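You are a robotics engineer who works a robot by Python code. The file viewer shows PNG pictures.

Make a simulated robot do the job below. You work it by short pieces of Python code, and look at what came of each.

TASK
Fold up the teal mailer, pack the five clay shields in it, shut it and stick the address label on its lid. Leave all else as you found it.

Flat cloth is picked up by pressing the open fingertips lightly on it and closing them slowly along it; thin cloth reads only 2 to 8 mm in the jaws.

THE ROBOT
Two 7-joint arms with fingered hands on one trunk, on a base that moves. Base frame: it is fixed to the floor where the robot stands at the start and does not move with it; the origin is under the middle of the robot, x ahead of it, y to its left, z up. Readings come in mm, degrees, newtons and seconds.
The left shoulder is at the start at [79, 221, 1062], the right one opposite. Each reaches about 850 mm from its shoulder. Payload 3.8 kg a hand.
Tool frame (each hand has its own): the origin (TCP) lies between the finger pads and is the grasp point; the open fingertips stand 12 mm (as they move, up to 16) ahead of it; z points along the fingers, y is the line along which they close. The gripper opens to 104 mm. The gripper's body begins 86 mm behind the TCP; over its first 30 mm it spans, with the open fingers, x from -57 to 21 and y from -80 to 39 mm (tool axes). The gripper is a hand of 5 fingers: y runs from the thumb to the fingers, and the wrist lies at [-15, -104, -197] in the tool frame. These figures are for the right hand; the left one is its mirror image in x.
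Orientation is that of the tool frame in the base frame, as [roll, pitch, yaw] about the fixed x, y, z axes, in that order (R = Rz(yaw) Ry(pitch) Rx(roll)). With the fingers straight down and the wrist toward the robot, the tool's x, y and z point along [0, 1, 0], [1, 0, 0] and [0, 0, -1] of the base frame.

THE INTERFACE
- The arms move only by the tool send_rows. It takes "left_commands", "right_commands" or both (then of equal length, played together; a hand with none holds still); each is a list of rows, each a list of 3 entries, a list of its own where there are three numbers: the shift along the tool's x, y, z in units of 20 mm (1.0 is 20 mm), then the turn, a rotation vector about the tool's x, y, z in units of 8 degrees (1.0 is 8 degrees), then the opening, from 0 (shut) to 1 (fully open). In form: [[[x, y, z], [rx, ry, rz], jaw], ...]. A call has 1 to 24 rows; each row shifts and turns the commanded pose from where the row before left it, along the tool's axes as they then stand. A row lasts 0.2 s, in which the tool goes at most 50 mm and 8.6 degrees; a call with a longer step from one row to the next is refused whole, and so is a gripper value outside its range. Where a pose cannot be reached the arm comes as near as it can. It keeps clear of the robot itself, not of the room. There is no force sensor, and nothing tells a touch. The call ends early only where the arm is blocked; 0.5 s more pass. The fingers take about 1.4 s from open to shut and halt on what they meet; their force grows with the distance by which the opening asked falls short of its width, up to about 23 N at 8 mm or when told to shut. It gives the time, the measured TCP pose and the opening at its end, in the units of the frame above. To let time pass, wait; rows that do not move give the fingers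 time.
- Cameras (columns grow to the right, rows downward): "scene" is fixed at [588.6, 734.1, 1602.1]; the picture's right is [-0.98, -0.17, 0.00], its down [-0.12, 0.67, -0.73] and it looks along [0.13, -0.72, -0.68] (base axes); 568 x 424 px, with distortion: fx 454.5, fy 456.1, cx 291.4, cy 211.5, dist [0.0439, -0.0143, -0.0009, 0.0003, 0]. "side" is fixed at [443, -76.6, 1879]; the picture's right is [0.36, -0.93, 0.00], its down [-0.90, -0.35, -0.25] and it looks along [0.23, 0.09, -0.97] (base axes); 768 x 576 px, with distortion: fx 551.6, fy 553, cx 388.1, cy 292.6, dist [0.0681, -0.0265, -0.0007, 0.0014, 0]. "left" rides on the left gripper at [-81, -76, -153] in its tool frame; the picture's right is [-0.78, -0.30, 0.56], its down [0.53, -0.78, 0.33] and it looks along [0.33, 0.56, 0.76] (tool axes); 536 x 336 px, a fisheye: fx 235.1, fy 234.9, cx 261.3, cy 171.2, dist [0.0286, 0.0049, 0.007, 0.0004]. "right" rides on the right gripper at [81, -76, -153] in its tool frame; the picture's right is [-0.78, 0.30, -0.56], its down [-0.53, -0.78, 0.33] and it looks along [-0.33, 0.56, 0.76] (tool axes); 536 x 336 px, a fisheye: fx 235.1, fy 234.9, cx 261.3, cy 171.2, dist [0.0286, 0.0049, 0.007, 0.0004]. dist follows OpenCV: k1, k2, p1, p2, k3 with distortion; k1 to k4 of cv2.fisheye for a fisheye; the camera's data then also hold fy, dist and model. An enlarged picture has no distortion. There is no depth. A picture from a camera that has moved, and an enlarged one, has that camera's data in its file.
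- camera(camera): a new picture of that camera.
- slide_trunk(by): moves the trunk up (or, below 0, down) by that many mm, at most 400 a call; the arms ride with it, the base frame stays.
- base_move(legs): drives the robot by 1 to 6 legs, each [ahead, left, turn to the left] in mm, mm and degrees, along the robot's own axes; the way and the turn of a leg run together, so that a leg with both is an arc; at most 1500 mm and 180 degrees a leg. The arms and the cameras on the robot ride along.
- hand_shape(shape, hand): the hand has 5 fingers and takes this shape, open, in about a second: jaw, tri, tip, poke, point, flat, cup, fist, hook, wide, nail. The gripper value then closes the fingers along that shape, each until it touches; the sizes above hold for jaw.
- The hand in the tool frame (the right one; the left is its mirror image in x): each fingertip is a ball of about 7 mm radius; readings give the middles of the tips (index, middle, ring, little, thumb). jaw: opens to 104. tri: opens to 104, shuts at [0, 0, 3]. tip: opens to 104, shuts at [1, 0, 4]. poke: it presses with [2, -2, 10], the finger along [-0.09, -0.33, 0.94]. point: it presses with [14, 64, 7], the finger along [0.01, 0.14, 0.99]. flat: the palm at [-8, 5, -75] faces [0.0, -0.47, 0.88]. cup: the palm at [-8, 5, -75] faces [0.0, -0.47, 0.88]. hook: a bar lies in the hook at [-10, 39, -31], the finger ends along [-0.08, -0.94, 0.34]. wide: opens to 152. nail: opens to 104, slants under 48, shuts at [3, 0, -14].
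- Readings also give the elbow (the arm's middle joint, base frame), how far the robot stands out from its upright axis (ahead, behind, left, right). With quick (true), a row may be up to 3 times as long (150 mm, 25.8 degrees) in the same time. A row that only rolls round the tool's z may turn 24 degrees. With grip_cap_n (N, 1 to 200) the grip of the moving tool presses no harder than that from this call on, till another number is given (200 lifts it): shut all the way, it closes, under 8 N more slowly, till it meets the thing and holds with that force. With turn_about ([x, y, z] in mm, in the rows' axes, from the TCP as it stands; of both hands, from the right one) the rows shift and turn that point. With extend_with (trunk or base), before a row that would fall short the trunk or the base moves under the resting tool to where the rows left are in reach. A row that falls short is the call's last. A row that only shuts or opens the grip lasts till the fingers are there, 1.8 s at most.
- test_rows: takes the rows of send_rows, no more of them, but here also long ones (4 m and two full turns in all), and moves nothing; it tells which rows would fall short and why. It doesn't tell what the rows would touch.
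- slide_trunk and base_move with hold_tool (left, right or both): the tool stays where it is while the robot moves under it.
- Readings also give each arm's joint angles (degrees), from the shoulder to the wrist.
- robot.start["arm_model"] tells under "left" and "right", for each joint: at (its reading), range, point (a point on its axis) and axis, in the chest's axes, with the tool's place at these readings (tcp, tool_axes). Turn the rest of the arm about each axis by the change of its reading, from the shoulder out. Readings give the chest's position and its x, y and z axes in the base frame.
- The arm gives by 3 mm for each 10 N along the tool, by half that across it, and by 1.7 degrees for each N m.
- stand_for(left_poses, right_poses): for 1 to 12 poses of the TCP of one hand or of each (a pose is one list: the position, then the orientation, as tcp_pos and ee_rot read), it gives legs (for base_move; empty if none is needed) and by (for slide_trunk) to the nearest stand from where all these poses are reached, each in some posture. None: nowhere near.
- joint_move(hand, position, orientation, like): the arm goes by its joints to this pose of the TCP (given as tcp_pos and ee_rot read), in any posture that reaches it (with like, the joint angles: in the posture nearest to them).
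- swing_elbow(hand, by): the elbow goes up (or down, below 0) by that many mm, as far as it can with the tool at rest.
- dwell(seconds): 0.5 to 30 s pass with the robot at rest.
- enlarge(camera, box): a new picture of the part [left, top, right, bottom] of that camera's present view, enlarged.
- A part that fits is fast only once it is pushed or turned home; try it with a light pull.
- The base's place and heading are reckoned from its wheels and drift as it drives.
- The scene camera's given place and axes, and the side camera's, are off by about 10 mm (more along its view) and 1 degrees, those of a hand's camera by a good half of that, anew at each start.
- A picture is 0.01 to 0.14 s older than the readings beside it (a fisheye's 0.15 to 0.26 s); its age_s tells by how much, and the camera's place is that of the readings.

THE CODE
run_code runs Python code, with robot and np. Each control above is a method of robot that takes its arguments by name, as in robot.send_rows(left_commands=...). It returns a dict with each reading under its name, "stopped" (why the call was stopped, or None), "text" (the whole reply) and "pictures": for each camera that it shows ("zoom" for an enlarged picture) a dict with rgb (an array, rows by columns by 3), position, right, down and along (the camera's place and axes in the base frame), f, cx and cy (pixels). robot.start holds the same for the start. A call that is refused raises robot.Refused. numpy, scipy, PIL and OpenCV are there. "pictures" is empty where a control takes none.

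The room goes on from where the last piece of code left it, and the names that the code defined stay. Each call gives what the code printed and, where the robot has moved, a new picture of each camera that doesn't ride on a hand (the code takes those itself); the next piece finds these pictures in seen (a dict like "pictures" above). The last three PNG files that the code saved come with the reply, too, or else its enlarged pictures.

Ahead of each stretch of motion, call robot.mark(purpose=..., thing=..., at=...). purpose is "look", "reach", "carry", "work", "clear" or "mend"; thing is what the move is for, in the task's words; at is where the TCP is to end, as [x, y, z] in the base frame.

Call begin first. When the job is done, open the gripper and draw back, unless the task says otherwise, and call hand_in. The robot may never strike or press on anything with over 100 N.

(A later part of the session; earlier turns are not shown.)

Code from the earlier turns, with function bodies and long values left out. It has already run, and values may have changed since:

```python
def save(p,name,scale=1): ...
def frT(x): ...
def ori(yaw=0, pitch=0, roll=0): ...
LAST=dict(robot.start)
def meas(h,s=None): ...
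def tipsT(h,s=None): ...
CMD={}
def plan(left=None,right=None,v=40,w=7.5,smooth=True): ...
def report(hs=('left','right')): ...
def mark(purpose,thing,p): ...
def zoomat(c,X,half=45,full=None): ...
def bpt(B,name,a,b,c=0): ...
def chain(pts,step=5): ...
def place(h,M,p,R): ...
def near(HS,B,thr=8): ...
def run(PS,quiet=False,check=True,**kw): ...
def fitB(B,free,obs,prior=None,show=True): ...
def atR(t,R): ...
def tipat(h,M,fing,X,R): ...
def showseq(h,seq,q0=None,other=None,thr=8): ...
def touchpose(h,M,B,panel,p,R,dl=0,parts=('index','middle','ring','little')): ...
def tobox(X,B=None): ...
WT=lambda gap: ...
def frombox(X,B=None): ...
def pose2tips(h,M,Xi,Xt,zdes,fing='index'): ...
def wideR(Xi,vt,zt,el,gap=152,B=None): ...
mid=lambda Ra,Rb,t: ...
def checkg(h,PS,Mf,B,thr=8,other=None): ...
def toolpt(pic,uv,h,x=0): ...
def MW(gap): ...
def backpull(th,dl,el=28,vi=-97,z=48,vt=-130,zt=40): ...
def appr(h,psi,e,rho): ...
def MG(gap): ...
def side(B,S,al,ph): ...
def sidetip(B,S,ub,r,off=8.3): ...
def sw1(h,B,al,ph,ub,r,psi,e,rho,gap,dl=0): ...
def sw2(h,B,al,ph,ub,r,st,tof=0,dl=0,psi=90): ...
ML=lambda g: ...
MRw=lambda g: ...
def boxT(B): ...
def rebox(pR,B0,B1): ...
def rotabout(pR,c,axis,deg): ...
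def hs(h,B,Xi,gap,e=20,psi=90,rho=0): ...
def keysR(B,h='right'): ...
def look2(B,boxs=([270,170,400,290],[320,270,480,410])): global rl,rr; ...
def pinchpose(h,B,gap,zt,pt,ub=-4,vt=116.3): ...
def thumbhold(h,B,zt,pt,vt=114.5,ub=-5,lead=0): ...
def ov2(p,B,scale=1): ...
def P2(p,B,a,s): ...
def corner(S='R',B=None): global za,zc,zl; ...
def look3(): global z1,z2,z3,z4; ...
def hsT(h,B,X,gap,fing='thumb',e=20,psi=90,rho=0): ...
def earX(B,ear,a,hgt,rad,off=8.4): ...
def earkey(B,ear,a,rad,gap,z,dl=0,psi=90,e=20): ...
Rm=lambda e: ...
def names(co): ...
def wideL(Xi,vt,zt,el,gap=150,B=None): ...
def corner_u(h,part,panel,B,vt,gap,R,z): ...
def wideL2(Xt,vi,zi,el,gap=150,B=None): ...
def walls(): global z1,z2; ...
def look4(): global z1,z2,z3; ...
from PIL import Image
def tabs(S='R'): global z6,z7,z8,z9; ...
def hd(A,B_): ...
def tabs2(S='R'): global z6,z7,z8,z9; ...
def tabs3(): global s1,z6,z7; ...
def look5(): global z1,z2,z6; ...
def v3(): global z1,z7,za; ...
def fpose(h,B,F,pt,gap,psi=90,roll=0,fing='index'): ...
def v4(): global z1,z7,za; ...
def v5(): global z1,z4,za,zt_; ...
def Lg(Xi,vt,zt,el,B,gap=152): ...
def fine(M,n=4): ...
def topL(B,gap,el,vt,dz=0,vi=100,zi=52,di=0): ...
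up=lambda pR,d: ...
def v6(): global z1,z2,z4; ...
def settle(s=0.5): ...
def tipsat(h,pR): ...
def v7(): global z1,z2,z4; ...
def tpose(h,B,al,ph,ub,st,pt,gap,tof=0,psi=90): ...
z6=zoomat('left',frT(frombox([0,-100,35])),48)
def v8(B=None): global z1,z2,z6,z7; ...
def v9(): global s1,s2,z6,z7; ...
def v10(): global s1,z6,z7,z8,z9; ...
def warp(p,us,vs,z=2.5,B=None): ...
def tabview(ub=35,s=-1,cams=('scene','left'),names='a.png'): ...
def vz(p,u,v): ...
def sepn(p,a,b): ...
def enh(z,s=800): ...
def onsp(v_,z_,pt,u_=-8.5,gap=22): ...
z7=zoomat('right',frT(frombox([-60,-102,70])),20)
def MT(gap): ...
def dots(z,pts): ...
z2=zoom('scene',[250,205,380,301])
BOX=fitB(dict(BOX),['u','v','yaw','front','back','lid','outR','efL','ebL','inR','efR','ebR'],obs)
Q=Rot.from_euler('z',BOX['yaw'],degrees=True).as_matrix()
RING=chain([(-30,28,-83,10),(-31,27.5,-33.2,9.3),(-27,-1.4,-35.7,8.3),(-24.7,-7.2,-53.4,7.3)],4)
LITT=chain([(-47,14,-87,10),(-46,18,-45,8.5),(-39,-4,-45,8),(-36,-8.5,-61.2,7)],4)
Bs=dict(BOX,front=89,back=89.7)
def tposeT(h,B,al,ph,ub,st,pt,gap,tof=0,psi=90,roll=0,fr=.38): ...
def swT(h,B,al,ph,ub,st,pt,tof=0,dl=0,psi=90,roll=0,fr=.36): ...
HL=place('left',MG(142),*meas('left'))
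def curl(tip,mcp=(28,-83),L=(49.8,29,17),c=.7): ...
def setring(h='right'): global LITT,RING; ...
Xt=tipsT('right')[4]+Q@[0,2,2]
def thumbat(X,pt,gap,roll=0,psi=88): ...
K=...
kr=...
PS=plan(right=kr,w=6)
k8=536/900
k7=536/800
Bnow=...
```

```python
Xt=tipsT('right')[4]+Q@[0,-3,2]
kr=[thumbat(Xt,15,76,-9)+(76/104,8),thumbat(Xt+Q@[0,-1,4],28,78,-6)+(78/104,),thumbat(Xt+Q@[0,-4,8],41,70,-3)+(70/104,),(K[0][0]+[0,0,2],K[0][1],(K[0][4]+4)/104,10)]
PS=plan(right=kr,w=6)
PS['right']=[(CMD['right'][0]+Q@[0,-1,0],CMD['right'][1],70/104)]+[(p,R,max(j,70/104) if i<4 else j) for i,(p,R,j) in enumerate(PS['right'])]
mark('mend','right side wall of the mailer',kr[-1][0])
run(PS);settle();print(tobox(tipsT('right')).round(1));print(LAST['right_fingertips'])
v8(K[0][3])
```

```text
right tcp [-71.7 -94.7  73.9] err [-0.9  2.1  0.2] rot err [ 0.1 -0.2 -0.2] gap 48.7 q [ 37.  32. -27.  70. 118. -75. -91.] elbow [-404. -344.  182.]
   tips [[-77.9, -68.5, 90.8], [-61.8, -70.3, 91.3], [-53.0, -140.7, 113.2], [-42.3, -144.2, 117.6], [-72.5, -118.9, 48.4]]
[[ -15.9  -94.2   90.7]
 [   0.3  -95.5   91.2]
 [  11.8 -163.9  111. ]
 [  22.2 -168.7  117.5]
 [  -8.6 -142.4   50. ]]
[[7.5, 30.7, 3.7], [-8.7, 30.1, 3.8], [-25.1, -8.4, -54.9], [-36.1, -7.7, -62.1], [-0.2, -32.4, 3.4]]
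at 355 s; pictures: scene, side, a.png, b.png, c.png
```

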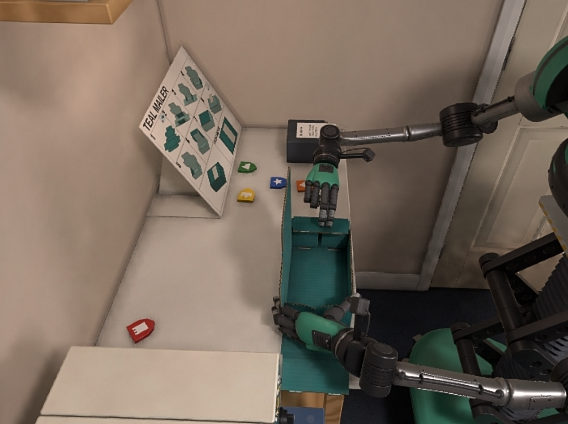

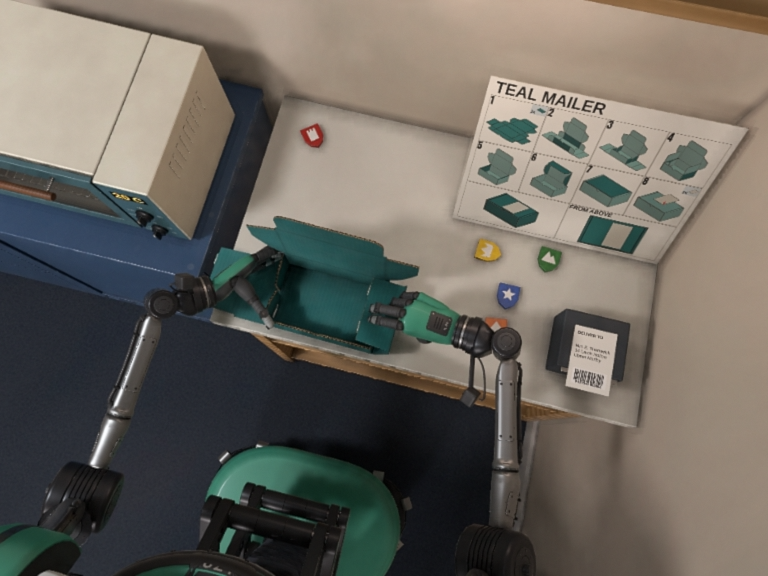

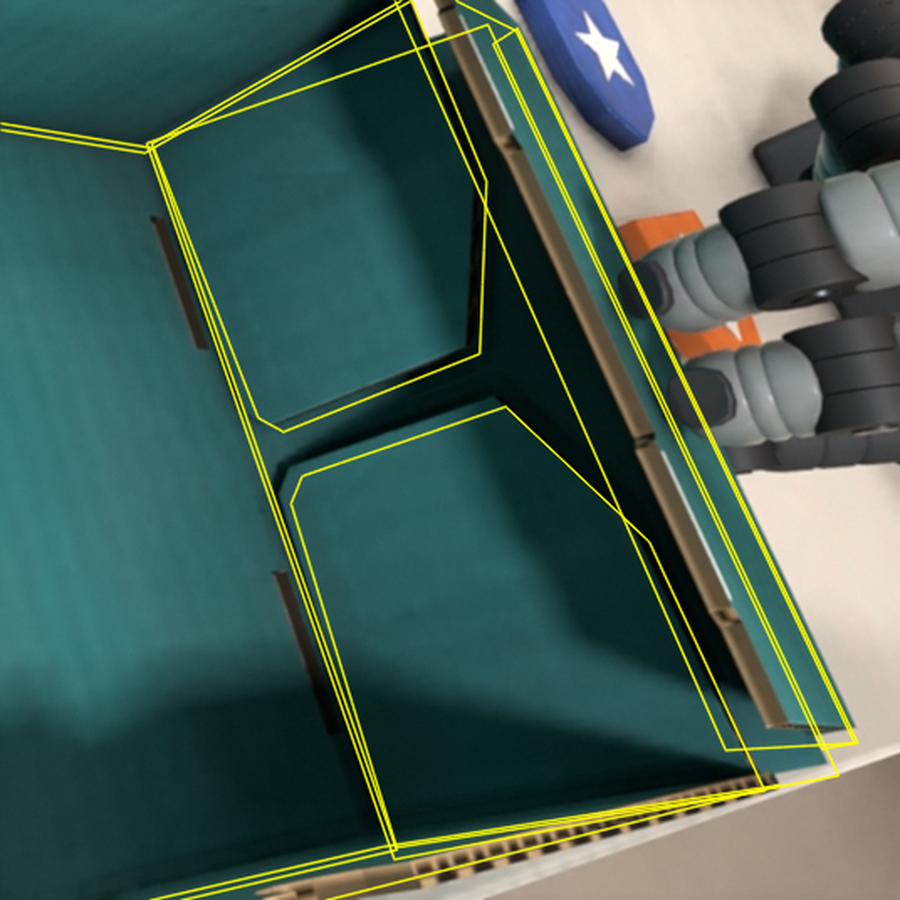

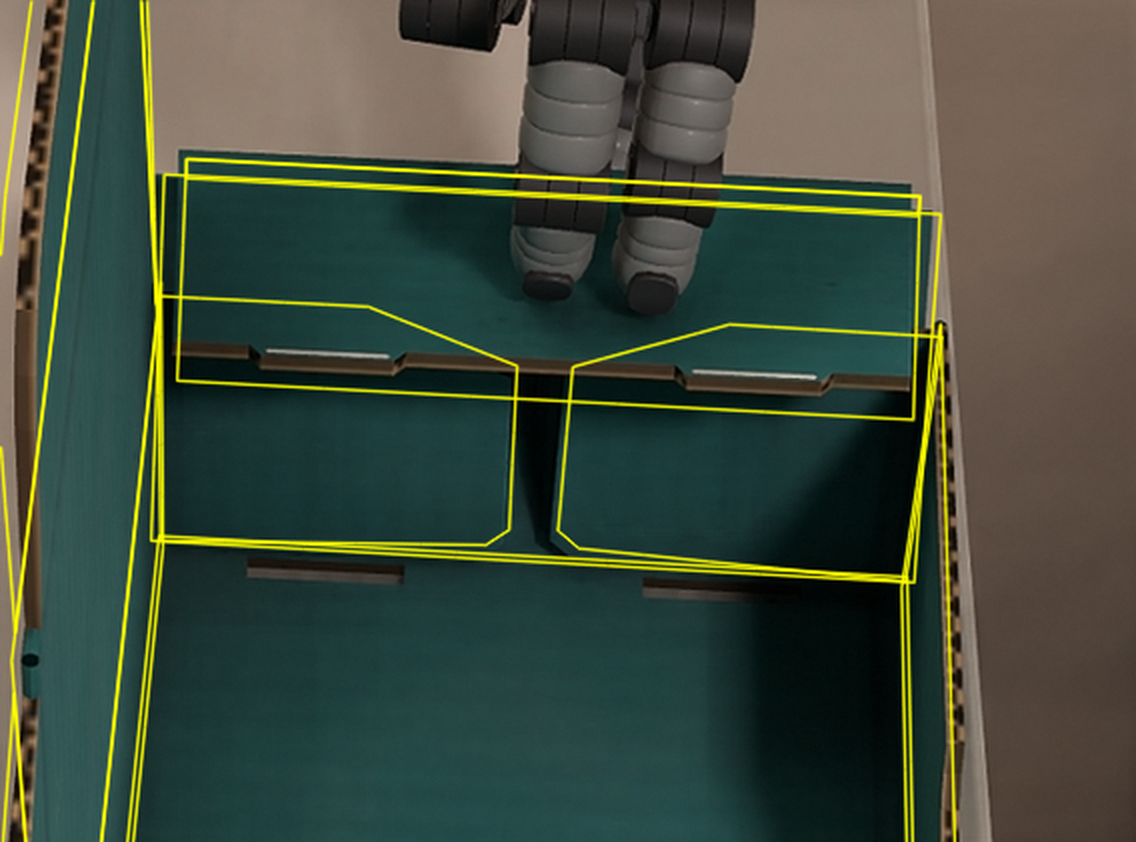

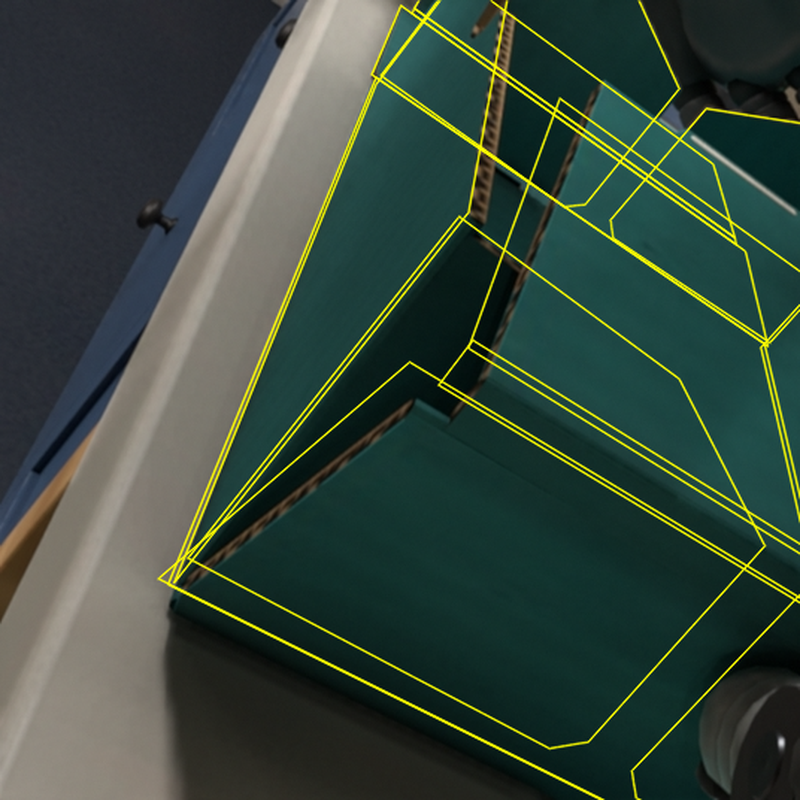

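```python
mark('work','right side wall of the mailer',K[3][0])
k1=swT('right',Bs,76,107,-8,57,32,0,1,88,-5)
PS=plan(right=[(k[0]+Q@[0,0.5,0],k[1],k[4]/104,7) for k in (k1,K[2],K[3])],w=4.5);print(len(PS['right']))
run(PS);settle();print(tobox(tipsT('right')).round(1));print(LAST['right_fingertips'])
v8(K[3][3])
```

```text
8
right tcp [-72.2 -71.7  58.3] err [-0.8 -0.6  0.7] rot err [-0.1 -0.3 -0.2] gap 27.5 q [ 44.  38. -42.  86.  93. -64. -72.] elbow [-390. -359.  210.]
   tips [[-78.9, -52.3, 56.8], [-62.7, -52.7, 61.1], [-58.3, -93.1, 118.6], [-48.9, -95.8, 126.7], [-71.9, -90.4, 52.0]]
[[ -18.   -78.8   57.3]
 [  -1.2  -78.9   61.7]
 [   2.4 -117.3  121.9]
 [  14.4 -119.3  128.4]
 [  -8.8 -116.2   51.1]]
[[8.0, 18.1, 4.1], [-9.3, 18.4, 2.8], [-23.8, -4.7, -63.3], [-36.8, -5.5, -67.9], [-0.1, -20.0, 2.6]]
at 358 s; pictures: scene, side, a.png, b.png, c.png
```

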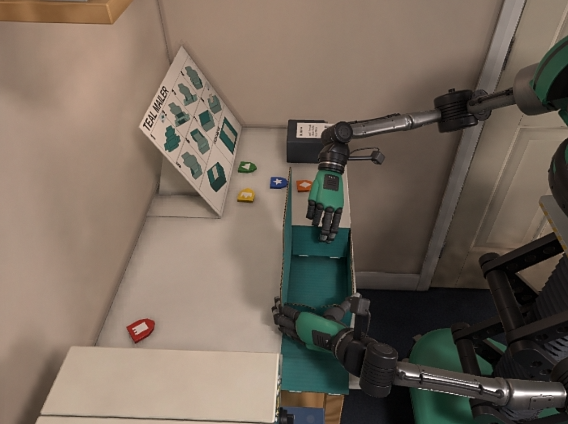

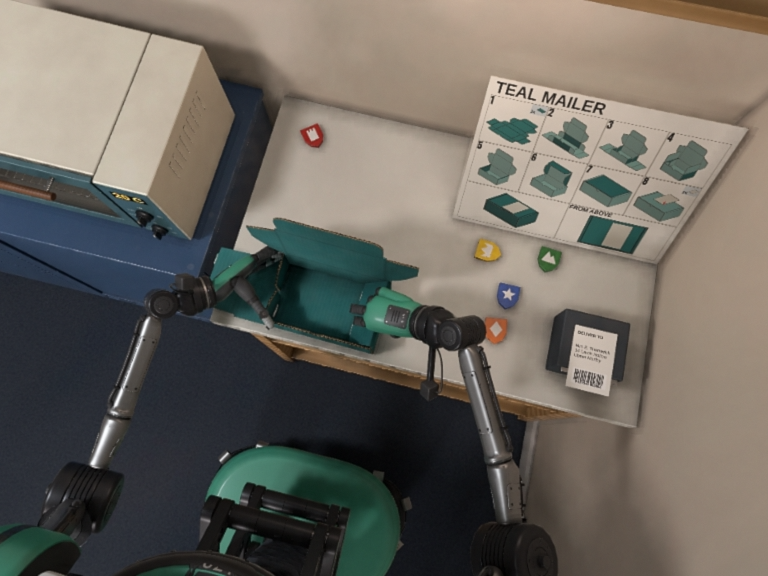

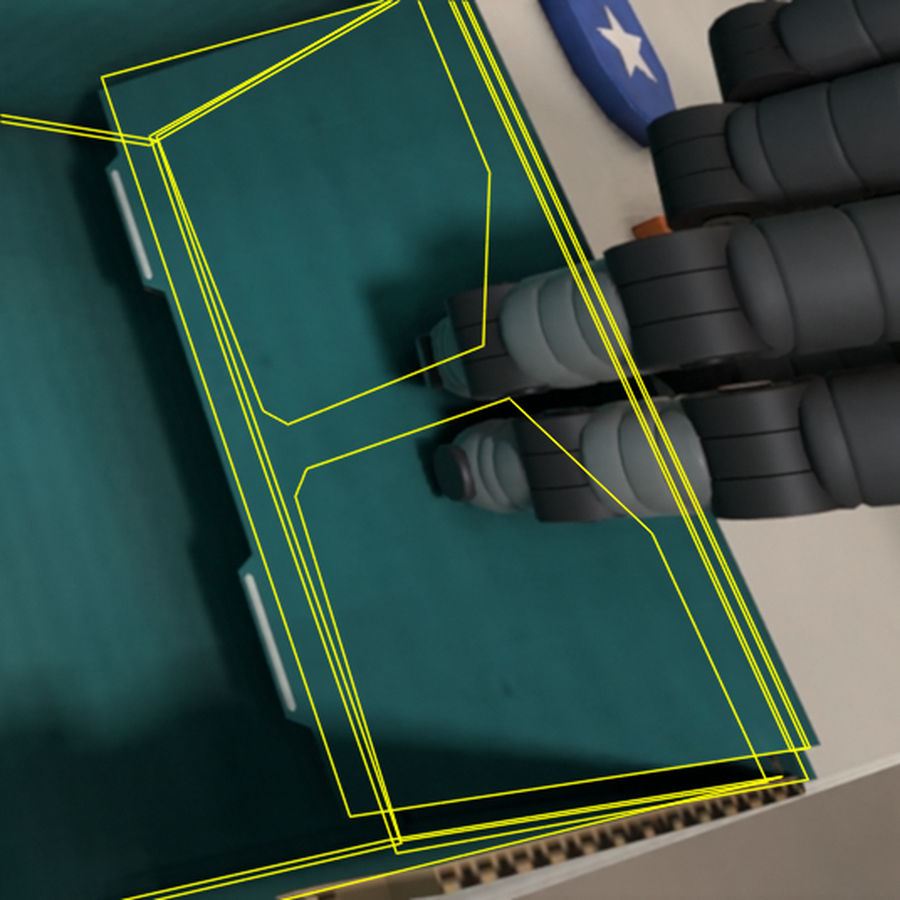

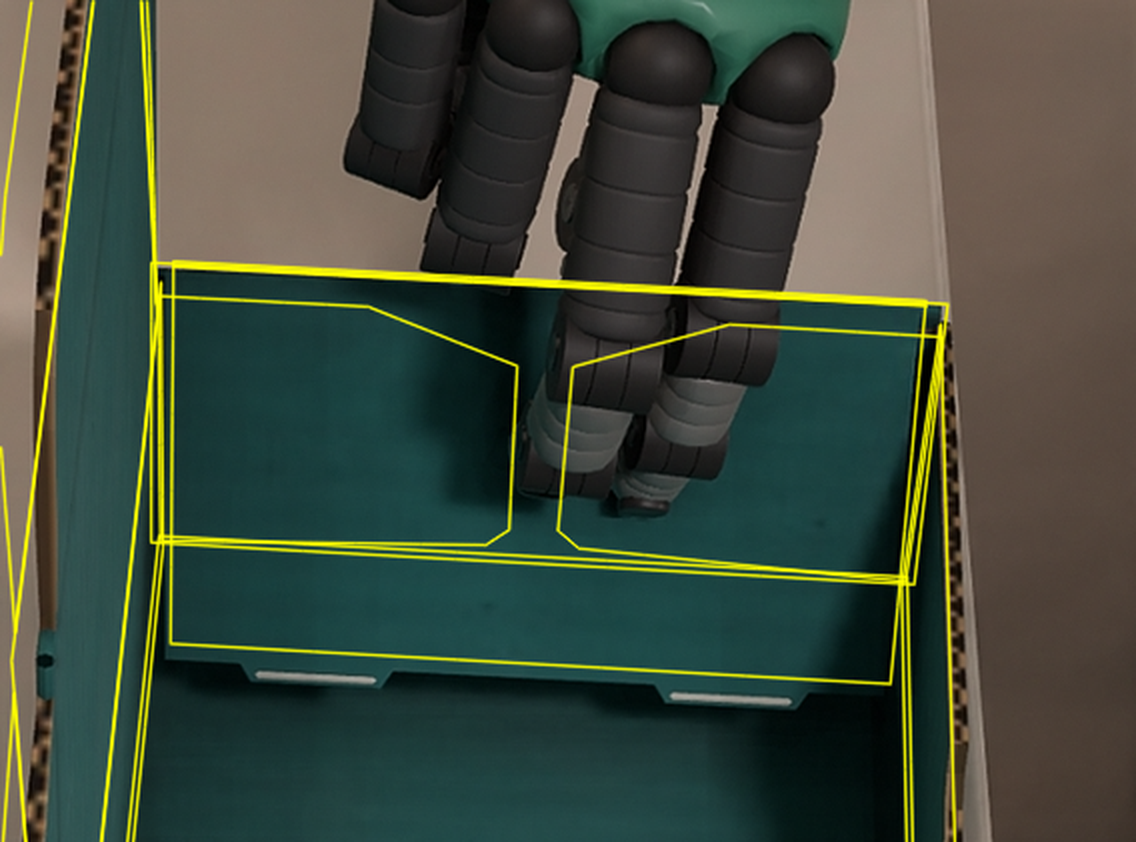

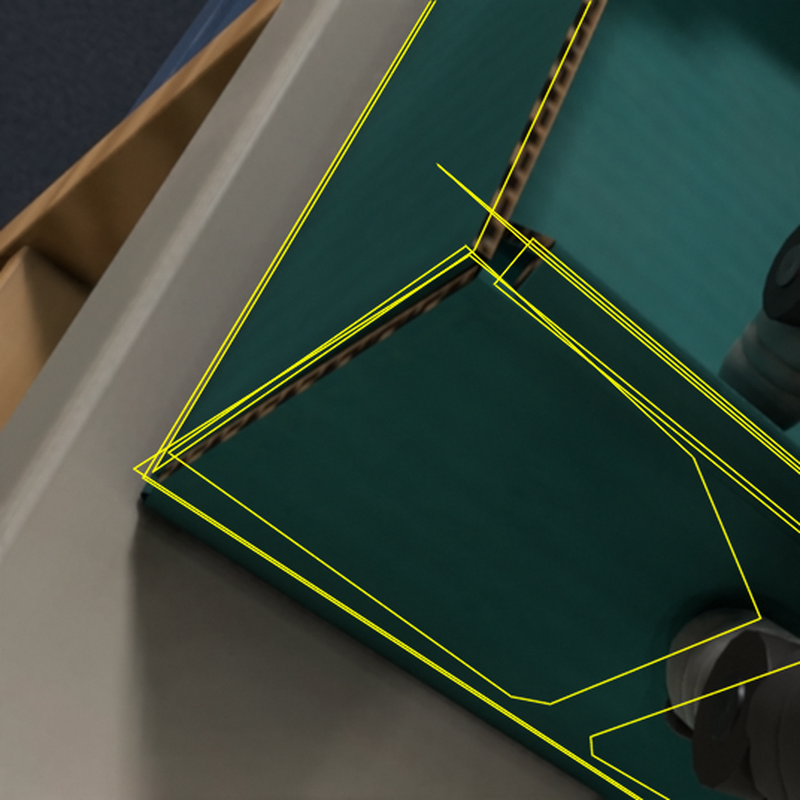

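```python
setring()
K2=[swT('right',Bs,88.5,152,-8,44,14,roll=-10),swT('right',Bs,89,166,-8,39,16,roll=-10),swT('right',Bs,89.5,177,-8,36,19,roll=-10)]
for k in K2: print(round(k[4],1),round(k[5],1),near(place('right',k[2],k[0],k[1]),k[3],6))
ks=[(K2[0][0]+Q@[0,-.5,0],K2[0][1],K2[0][4]/104,6),(K2[1][0]+Q@[0,-1.5,0],K2[1][1],(K2[1][4]-1)/104,5),(K2[2][0]+Q@[0,-2,0],K2[2][1],6/104,4)]
PS=plan(right=ks,w=4.5);print(len(PS['right']))
mark('work','right inner wall of the mailer',ks[-1][0])
run(PS);settle();print(tobox(tipsT('right')).round(1));print(LAST['right_fingertips'])
tabview(35)
z9=zoomat('scene',frT(frombox([0,-101,40])),32);z8=zoomat('left',frT(frombox([0,-102,45])),48);save(z9,'b.png',1.5);save(z8,'c.png',1.5)
```

```text
20.9 27.9 {'thumb/outR': 0.0, 'index/inR': 0.3, 'thumb/efR': 0.8, 'middle/inR': 1.7}
15.1 27.5 {'thumb/outR': 0.0, 'index/inR': 0.3, 'thumb/efR': 0.3, 'middle/inR': 1.1}
10.0 27.3 {'thumb/efR': -0.0, 'thumb/outR': -0.0, 'index/inR': 0.3, 'middle/inR': 0.5, 'ring/inR': 4.9, 'ring/spR': 4.9}
5
right tcp [-72.1 -82.2  47.1] err [-0.5 -0.3  3.3] rot err [ 0.1 -0.2 -0.3] gap 14.2 q [ 41.  37. -38.  82.  99. -65. -80.] elbow [-399. -356.  199.]
   tips [[-80.5, -70.5, 46.6], [-62.7, -70.9, 51.1], [-59.1, -109.3, 108.8], [-48.3, -111.5, 115.3], [-71.6, -88.6, 44.0]]
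[[ -18.   -96.9   46.9]
 [  -1.7  -96.5   51.3]
 [   2.5 -134.6  111.6]
 [  13.7 -135.7  117.7]
 [  -9.6 -114.6   45.9]]
[[7.3, 11.2, 3.1], [-9.5, 12.1, 1.9], [-24.4, -4.8, -65.9], [-36.5, -4.5, -70.1], [-0.8, -6.4, -0.3]]
scene elev 47.3 7188.2
left elev 34.0 1999.6
at 360 s; pictures: scene, side, a.png, b.png, c.png
```

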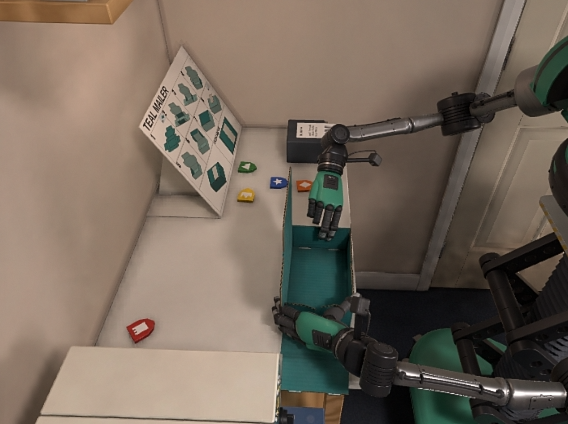

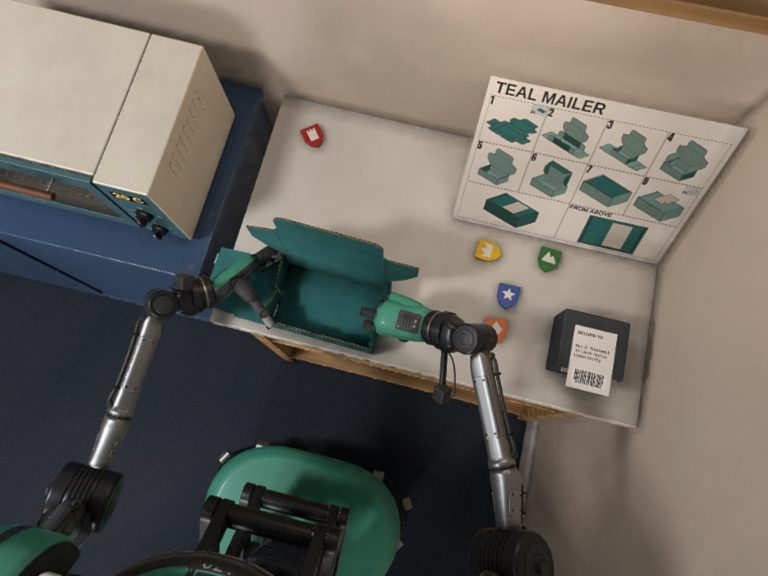

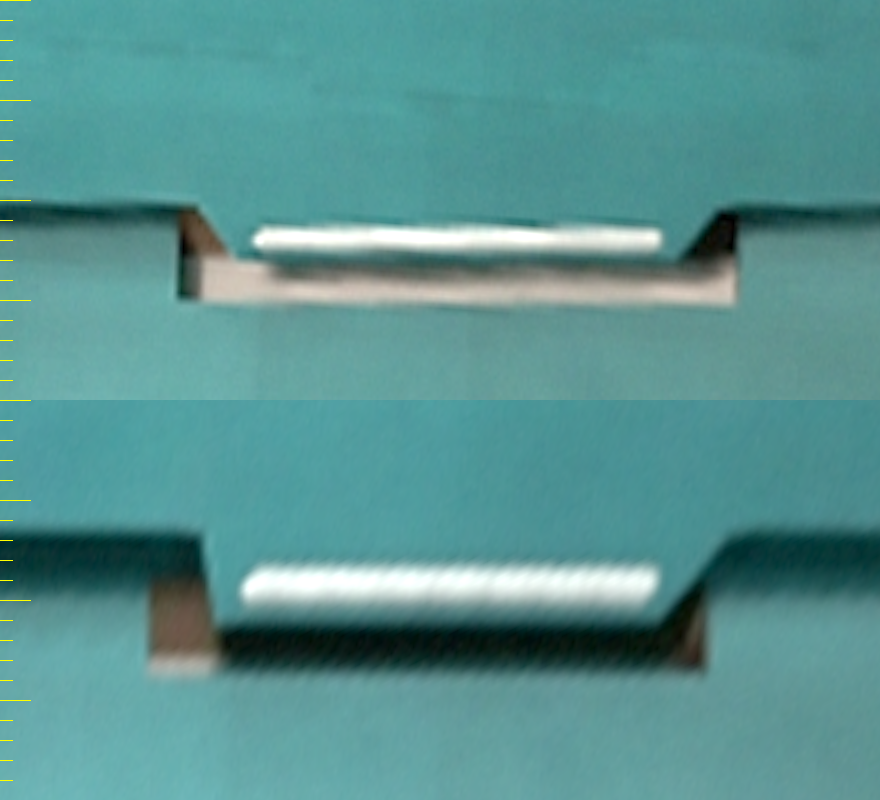

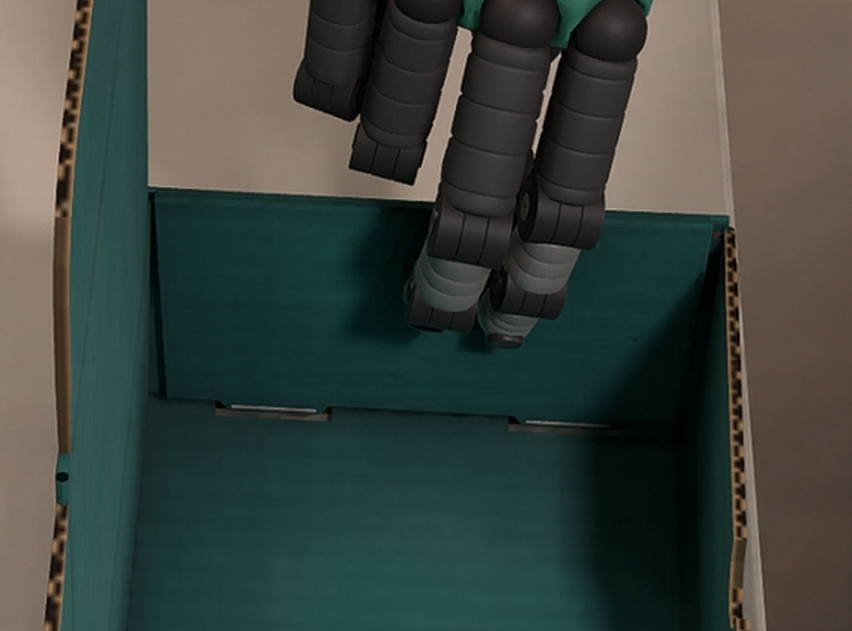

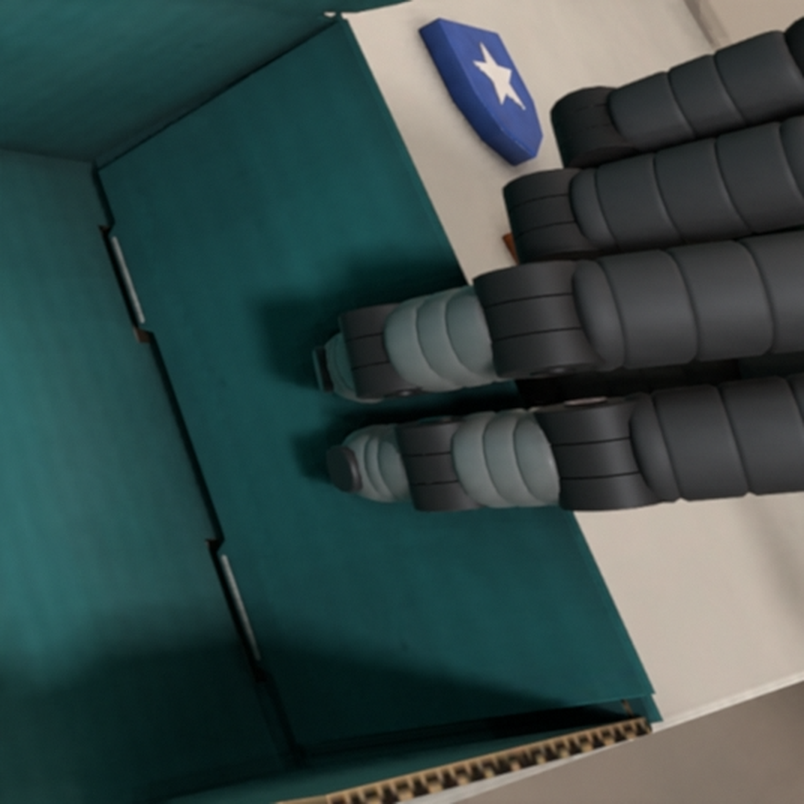

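```python
setring();HS=place('right',fine(MT(5)),*meas('right'))
print(curl(LAST['right_fingertips'][2]));pm,Rm_=meas('right')
Pk=pm+Rm_@np.r_[-31,curl(LAST['right_fingertips'][2])[0]];print('model knuckle',tobox(Pk))
za=zoomat('scene',frT(Pk-[0,0,8]),12);zc=zoomat('left',frT(Pk-[0,0,8]),18);z7=zoomat('right',frT(frombox([-60,-102,70])),20);z8=zoomat('left',frT(frombox([-60,-102,70])),14)
A0=frombox([tobox(Pk)[0,0],-102.3,70.5])
Image.fromarray(dots(za,[np.r_[Pk,9],np.r_[A0,1.25]])).save('a.png');Image.fromarray(dots(zc,[np.r_[Pk,9],np.r_[A0,1.25]])).save('b.png');Image.fromarray(np.hstack([z7['rgb'],z8['rgb']])).save('c.png')
```

```text
(array([ 15.8, -34.7]), array([ -9.2, -49.4]))
model knuckle [[  13.1 -105.    90.4]]
at 360 s; pictures: a.png, b.png, c.png
```

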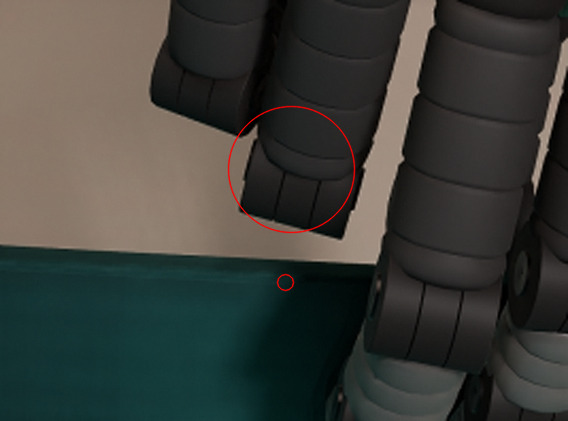

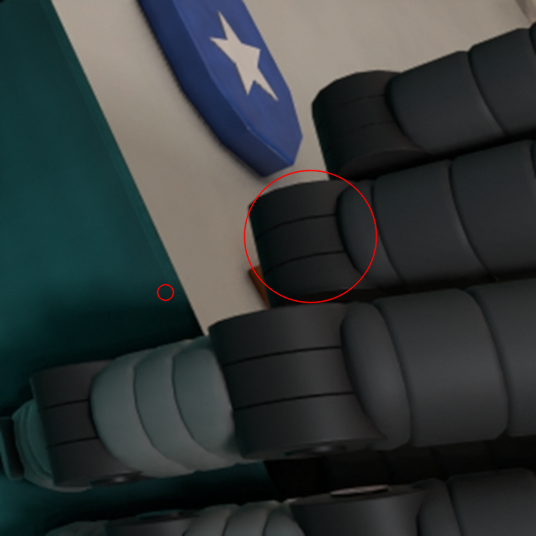

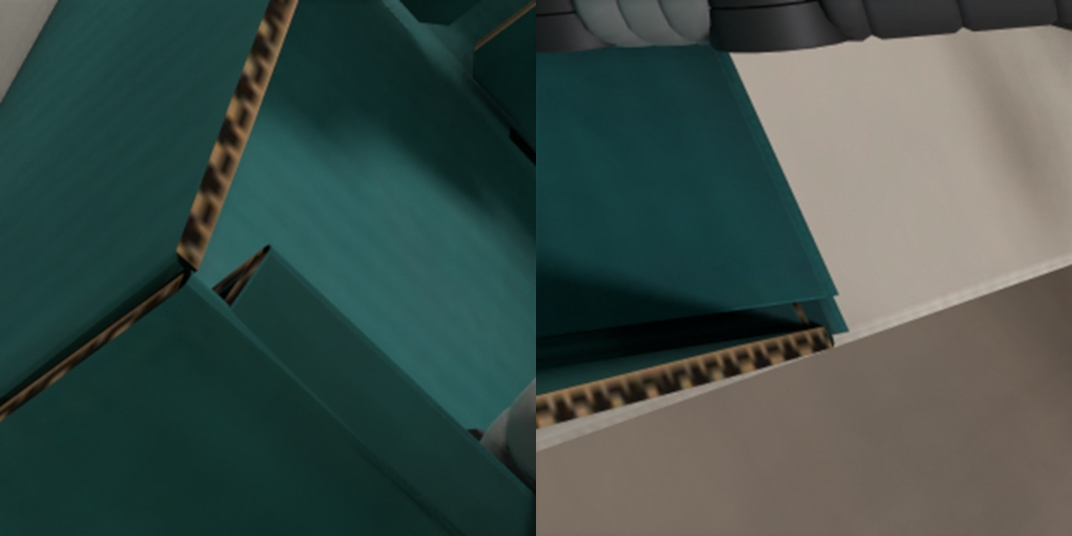

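```python
pr,Rr=CMD['right'];g10=10/104
rows=[(pr+Q@[0,-1.0*min(1,t*2),-16.5*t],Rr,g10) for t in(.2,.5,.8,1)]
mark('work','top of the right side wall',rows[-1][0])
run({'right':rows},grip_cap_n=6);settle();print(tobox(tipsT('right')).round(1));print(LAST['right_fingertips'],curl(LAST['right_fingertips'][2]))
def v11():
    global z9,z7,z8
    tabview(35)
    z9=zoomat('scene',frT(frombox([0,-101,40])),32);z7=zoomat('right',frT(frombox([-60,-102,70])),20);z8=zoomat('left',frT(frombox([-20,-102,70])),34);save(z9,'b.png',1.5);Image.fromarray(np.hstack([z7['rgb'],z8['rgb']])).save('c.png')
v11()
```

```text
right tcp [-71.9 -81.7  34.7] err [-0.3  1.2  7.4] rot err [ 0.4 -0.6 -0.3] gap 14.8 q [ 40.  37. -38.  81.  99. -64. -82.] elbow [-398. -355.  198.]
   tips [[-78.8, -69.8, 34.1], [-63.0, -70.1, 38.5], [-58.8, -108.2, 99.1], [-49.0, -110.2, 104.9], [-71.2, -90.5, 29.4]]
[[ -17.5  -95.6   34. ]
 [  -1.   -95.5   38.3]
 [   4.5 -133.5   98.9]
 [  14.3 -135.2  104.7]
 [  -8.4 -116.2   29.2]]
[[8.1, 11.4, 3.0], [-9.0, 12.0, 1.9], [-25.8, -4.3, -65.9], [-36.5, -4.5, -70.1], [-0.1, -10.1, 2.2]] (array([ 16. , -34.7]), array([ -8.9, -49.6]))
scene elev 47.3 7188.2
left elev 33.9 1999.6
at 362 s; pictures: scene, side, a.png, b.png, c.png
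```

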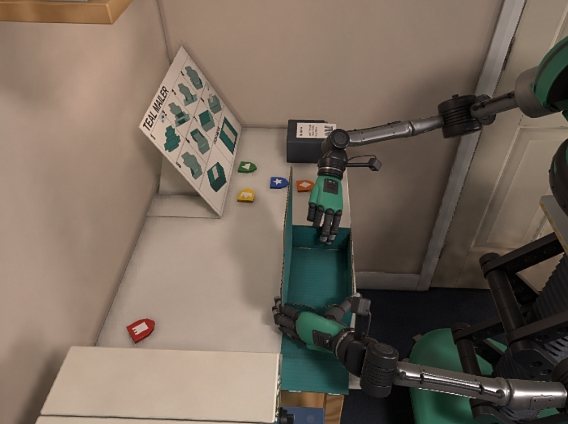

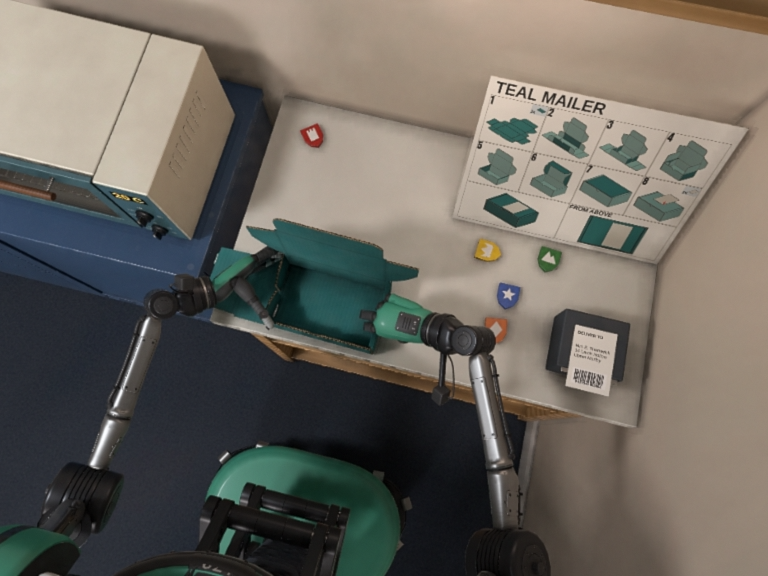

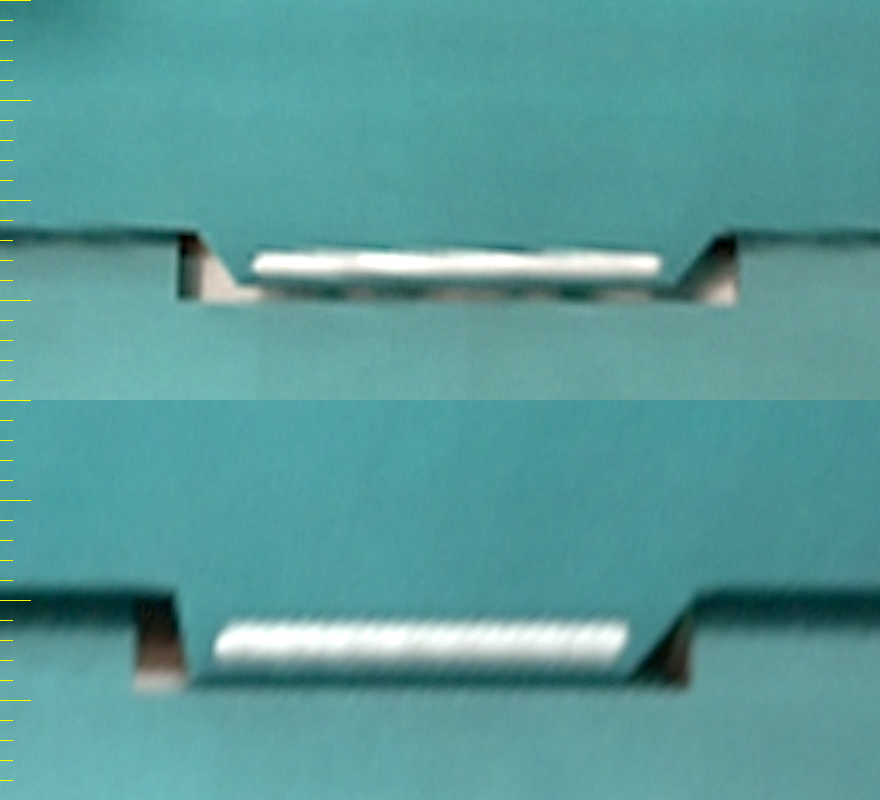

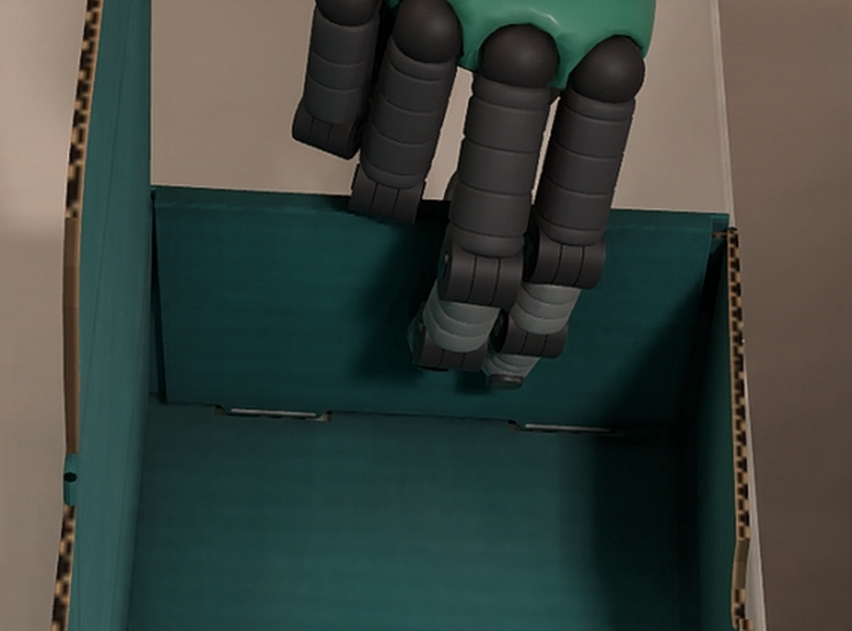

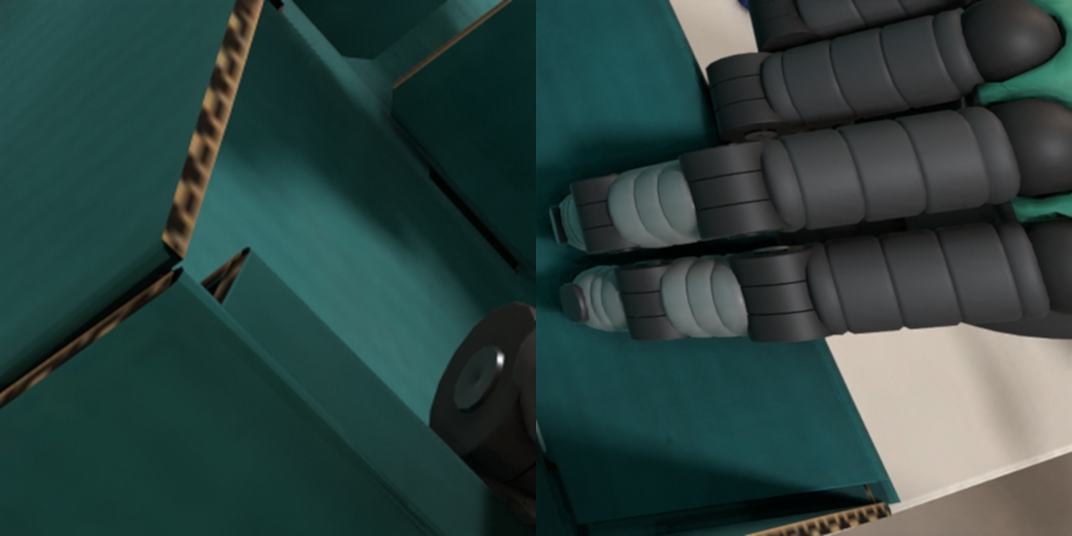

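```python
pr,Rr=CMD['right']
a=rotabout((pr,Rr),tipsT('right')[0]+[0,0,-7],Q[:,0],-2.5)
rows=[(pr+(a[0]-pr+Q@[0,1.2,-5])*t,mid(Rr,a[1],t),g10) for t in(.35,.7,1)]
run({'right':rows});settle();print(tobox(tipsT('right')).round(1));print(LAST['right_fingertips'],curl(LAST['right_fingertips'][2]))
v11()
```

```text
right tcp [-73.1 -82.   33.6] err [-1.5 -0.3 10.7] rot err [ 1.  -1.  -0.5] gap 13.3 q [ 41.  37. -39.  81.  97. -64. -80.] elbow [-398. -355.  199.]
   tips [[-82.2, -68.0, 32.9], [-64.1, -69.1, 36.8], [-60.8, -107.7, 96.7], [-51.1, -108.7, 102.9], [-72.3, -91.0, 28.6]]
[[ -18.2  -94.8   31.5]
 [  -1.1  -94.7   35.7]
 [   2.1 -131.3   97.6]
 [  12.9 -133.5  104.9]
 [  -9.7 -116.1   28.5]]
[[7.7, 11.6, 4.2], [-9.9, 11.9, 3.4], [-25.0, -5.0, -64.9], [-37.0, -5.6, -70.4], [-0.1, -10.1, 2.2]] (array([ 16.9, -34.5]), array([ -8.6, -48.3]))
scene elev 47.3 7188.2
left elev 34.0 1999.6
at 363 s; pictures: scene, side, a.png, b.png, c.png
```

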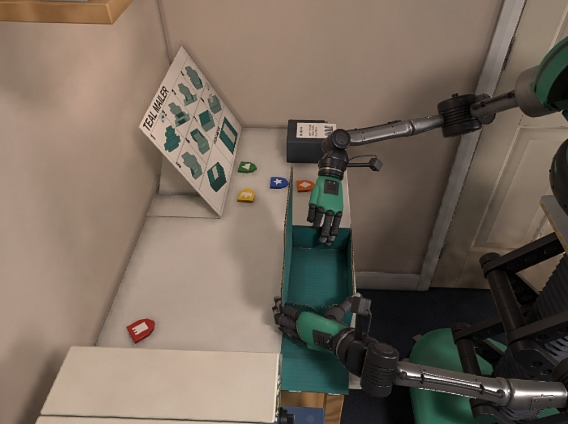

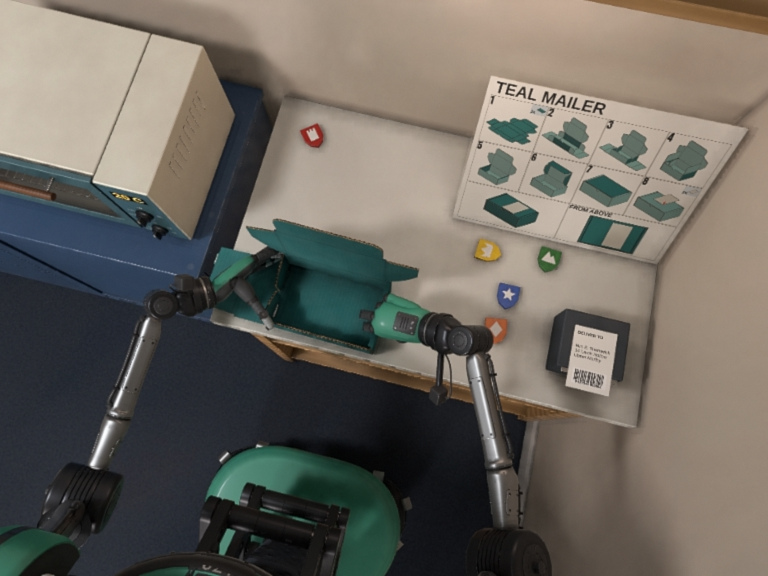

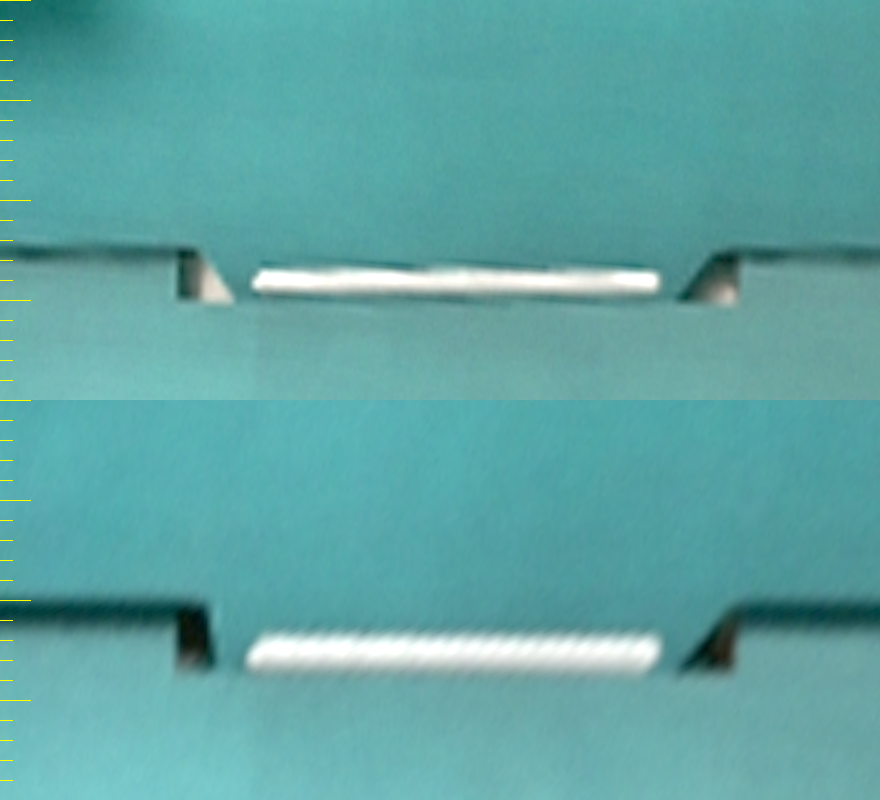

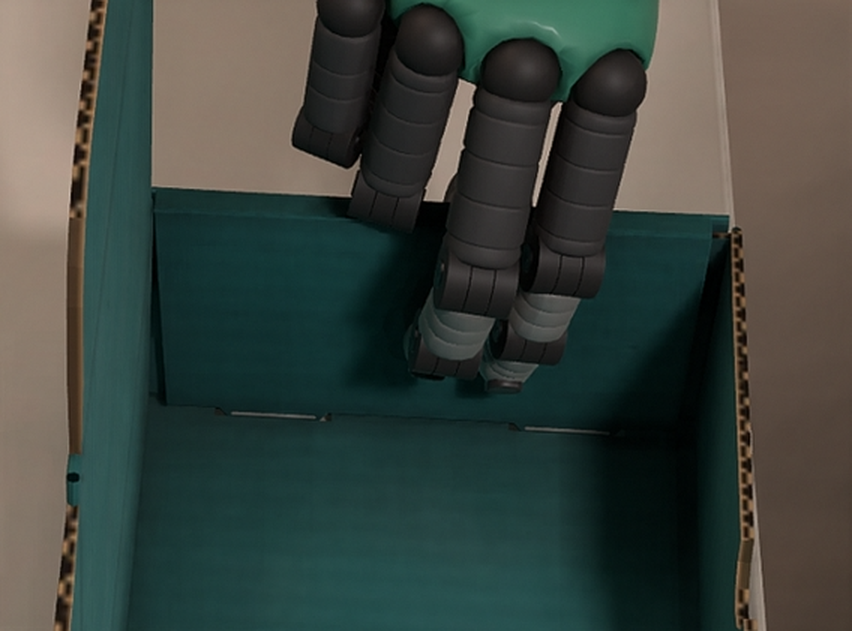

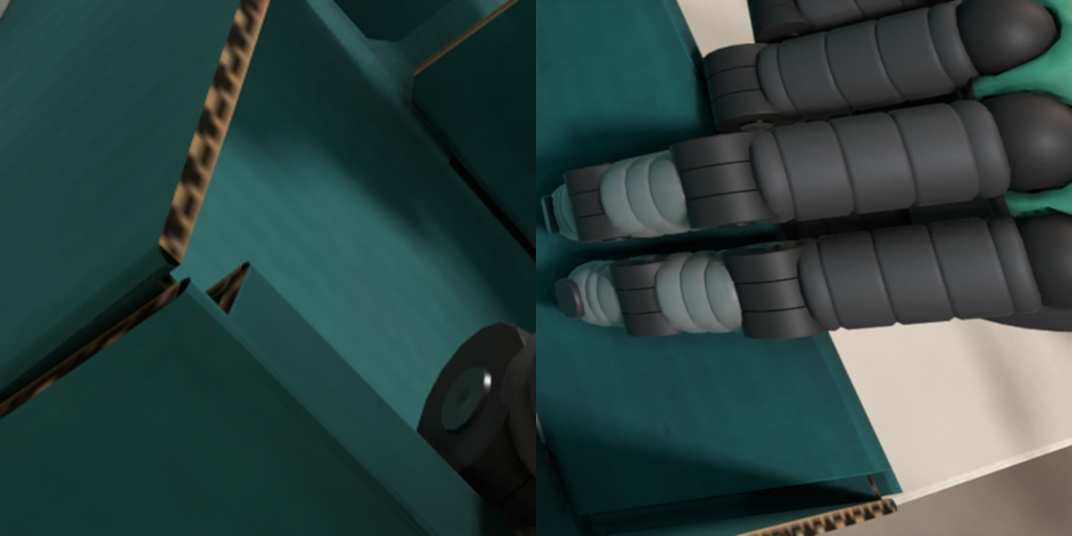

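```python
pr,Rr=CMD['right']
rows=[(pr+Q@[0,0.6,-3]*t,Rr,g10) for t in(.5,1)]
run({'right':rows});settle(1.0);report();print(tobox(tipsT('right')).round(1));print([l for l in LAST['text'].split('\n') if not any(l.startswith(k_) for k_ in('left_','right_','trunk','robot x','stands','chest'))])
v11()
```

```text
right tcp [-72.9 -81.7  34.2] err [-1.4 -0.6 14.3] rot err [ 0.9 -1.4 -0.2] gap 11.6 q [ 41.  37. -39.  81.  97. -64. -81.] elbow [-398. -354.  197.]
   tips [[-80.0, -69.1, 32.1], [-62.9, -69.6, 36.5], [-61.1, -106.2, 98.4], [-50.2, -109.3, 104.9], [-72.1, -90.7, 29.2]]
left tcp [-55.1 102.2  57.5] err [-1.5  1.8  6.2] rot err [0.1 0.9 0.1] gap 141.5 q [ 17.  12.  -4.  88.  70. -58.  21.] elbow [-474.  305.  109.]
   tips [[22.8, 110.6, 54.0], [19.8, 114.2, 37.6], [18.6, 124.5, 24.2], [12.1, 150.3, 16.2], [-132.0, 110.8, 73.3]]
right tcp [-72.9 -81.8  33.9] err [-1.4 -0.7 14. ] rot err [ 0.9 -1.5 -0.2] gap 11.5 q [ 41.  37. -39.  81.  97. -64. -81.] elbow [-396. -355.  197.]
   tips [[-80.0, -69.2, 31.8], [-62.9, -69.7, 36.2], [-61.2, -106.3, 98.1], [-50.3, -109.4, 104.6], [-72.1, -90.8, 28.9]]
[[ -18.   -95.1   31.8]
 [  -1.   -95.    36.2]
 [   1.9 -131.6   98.1]
 [  12.9 -134.2  104.6]
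 [  -9.4 -116.4   28.9]]
['t: 364.9']
scene elev 47.3 7188.2
left elev 34.1 1999.6
at 365 s; pictures: scene, side, a.png, b.png, c.png
```

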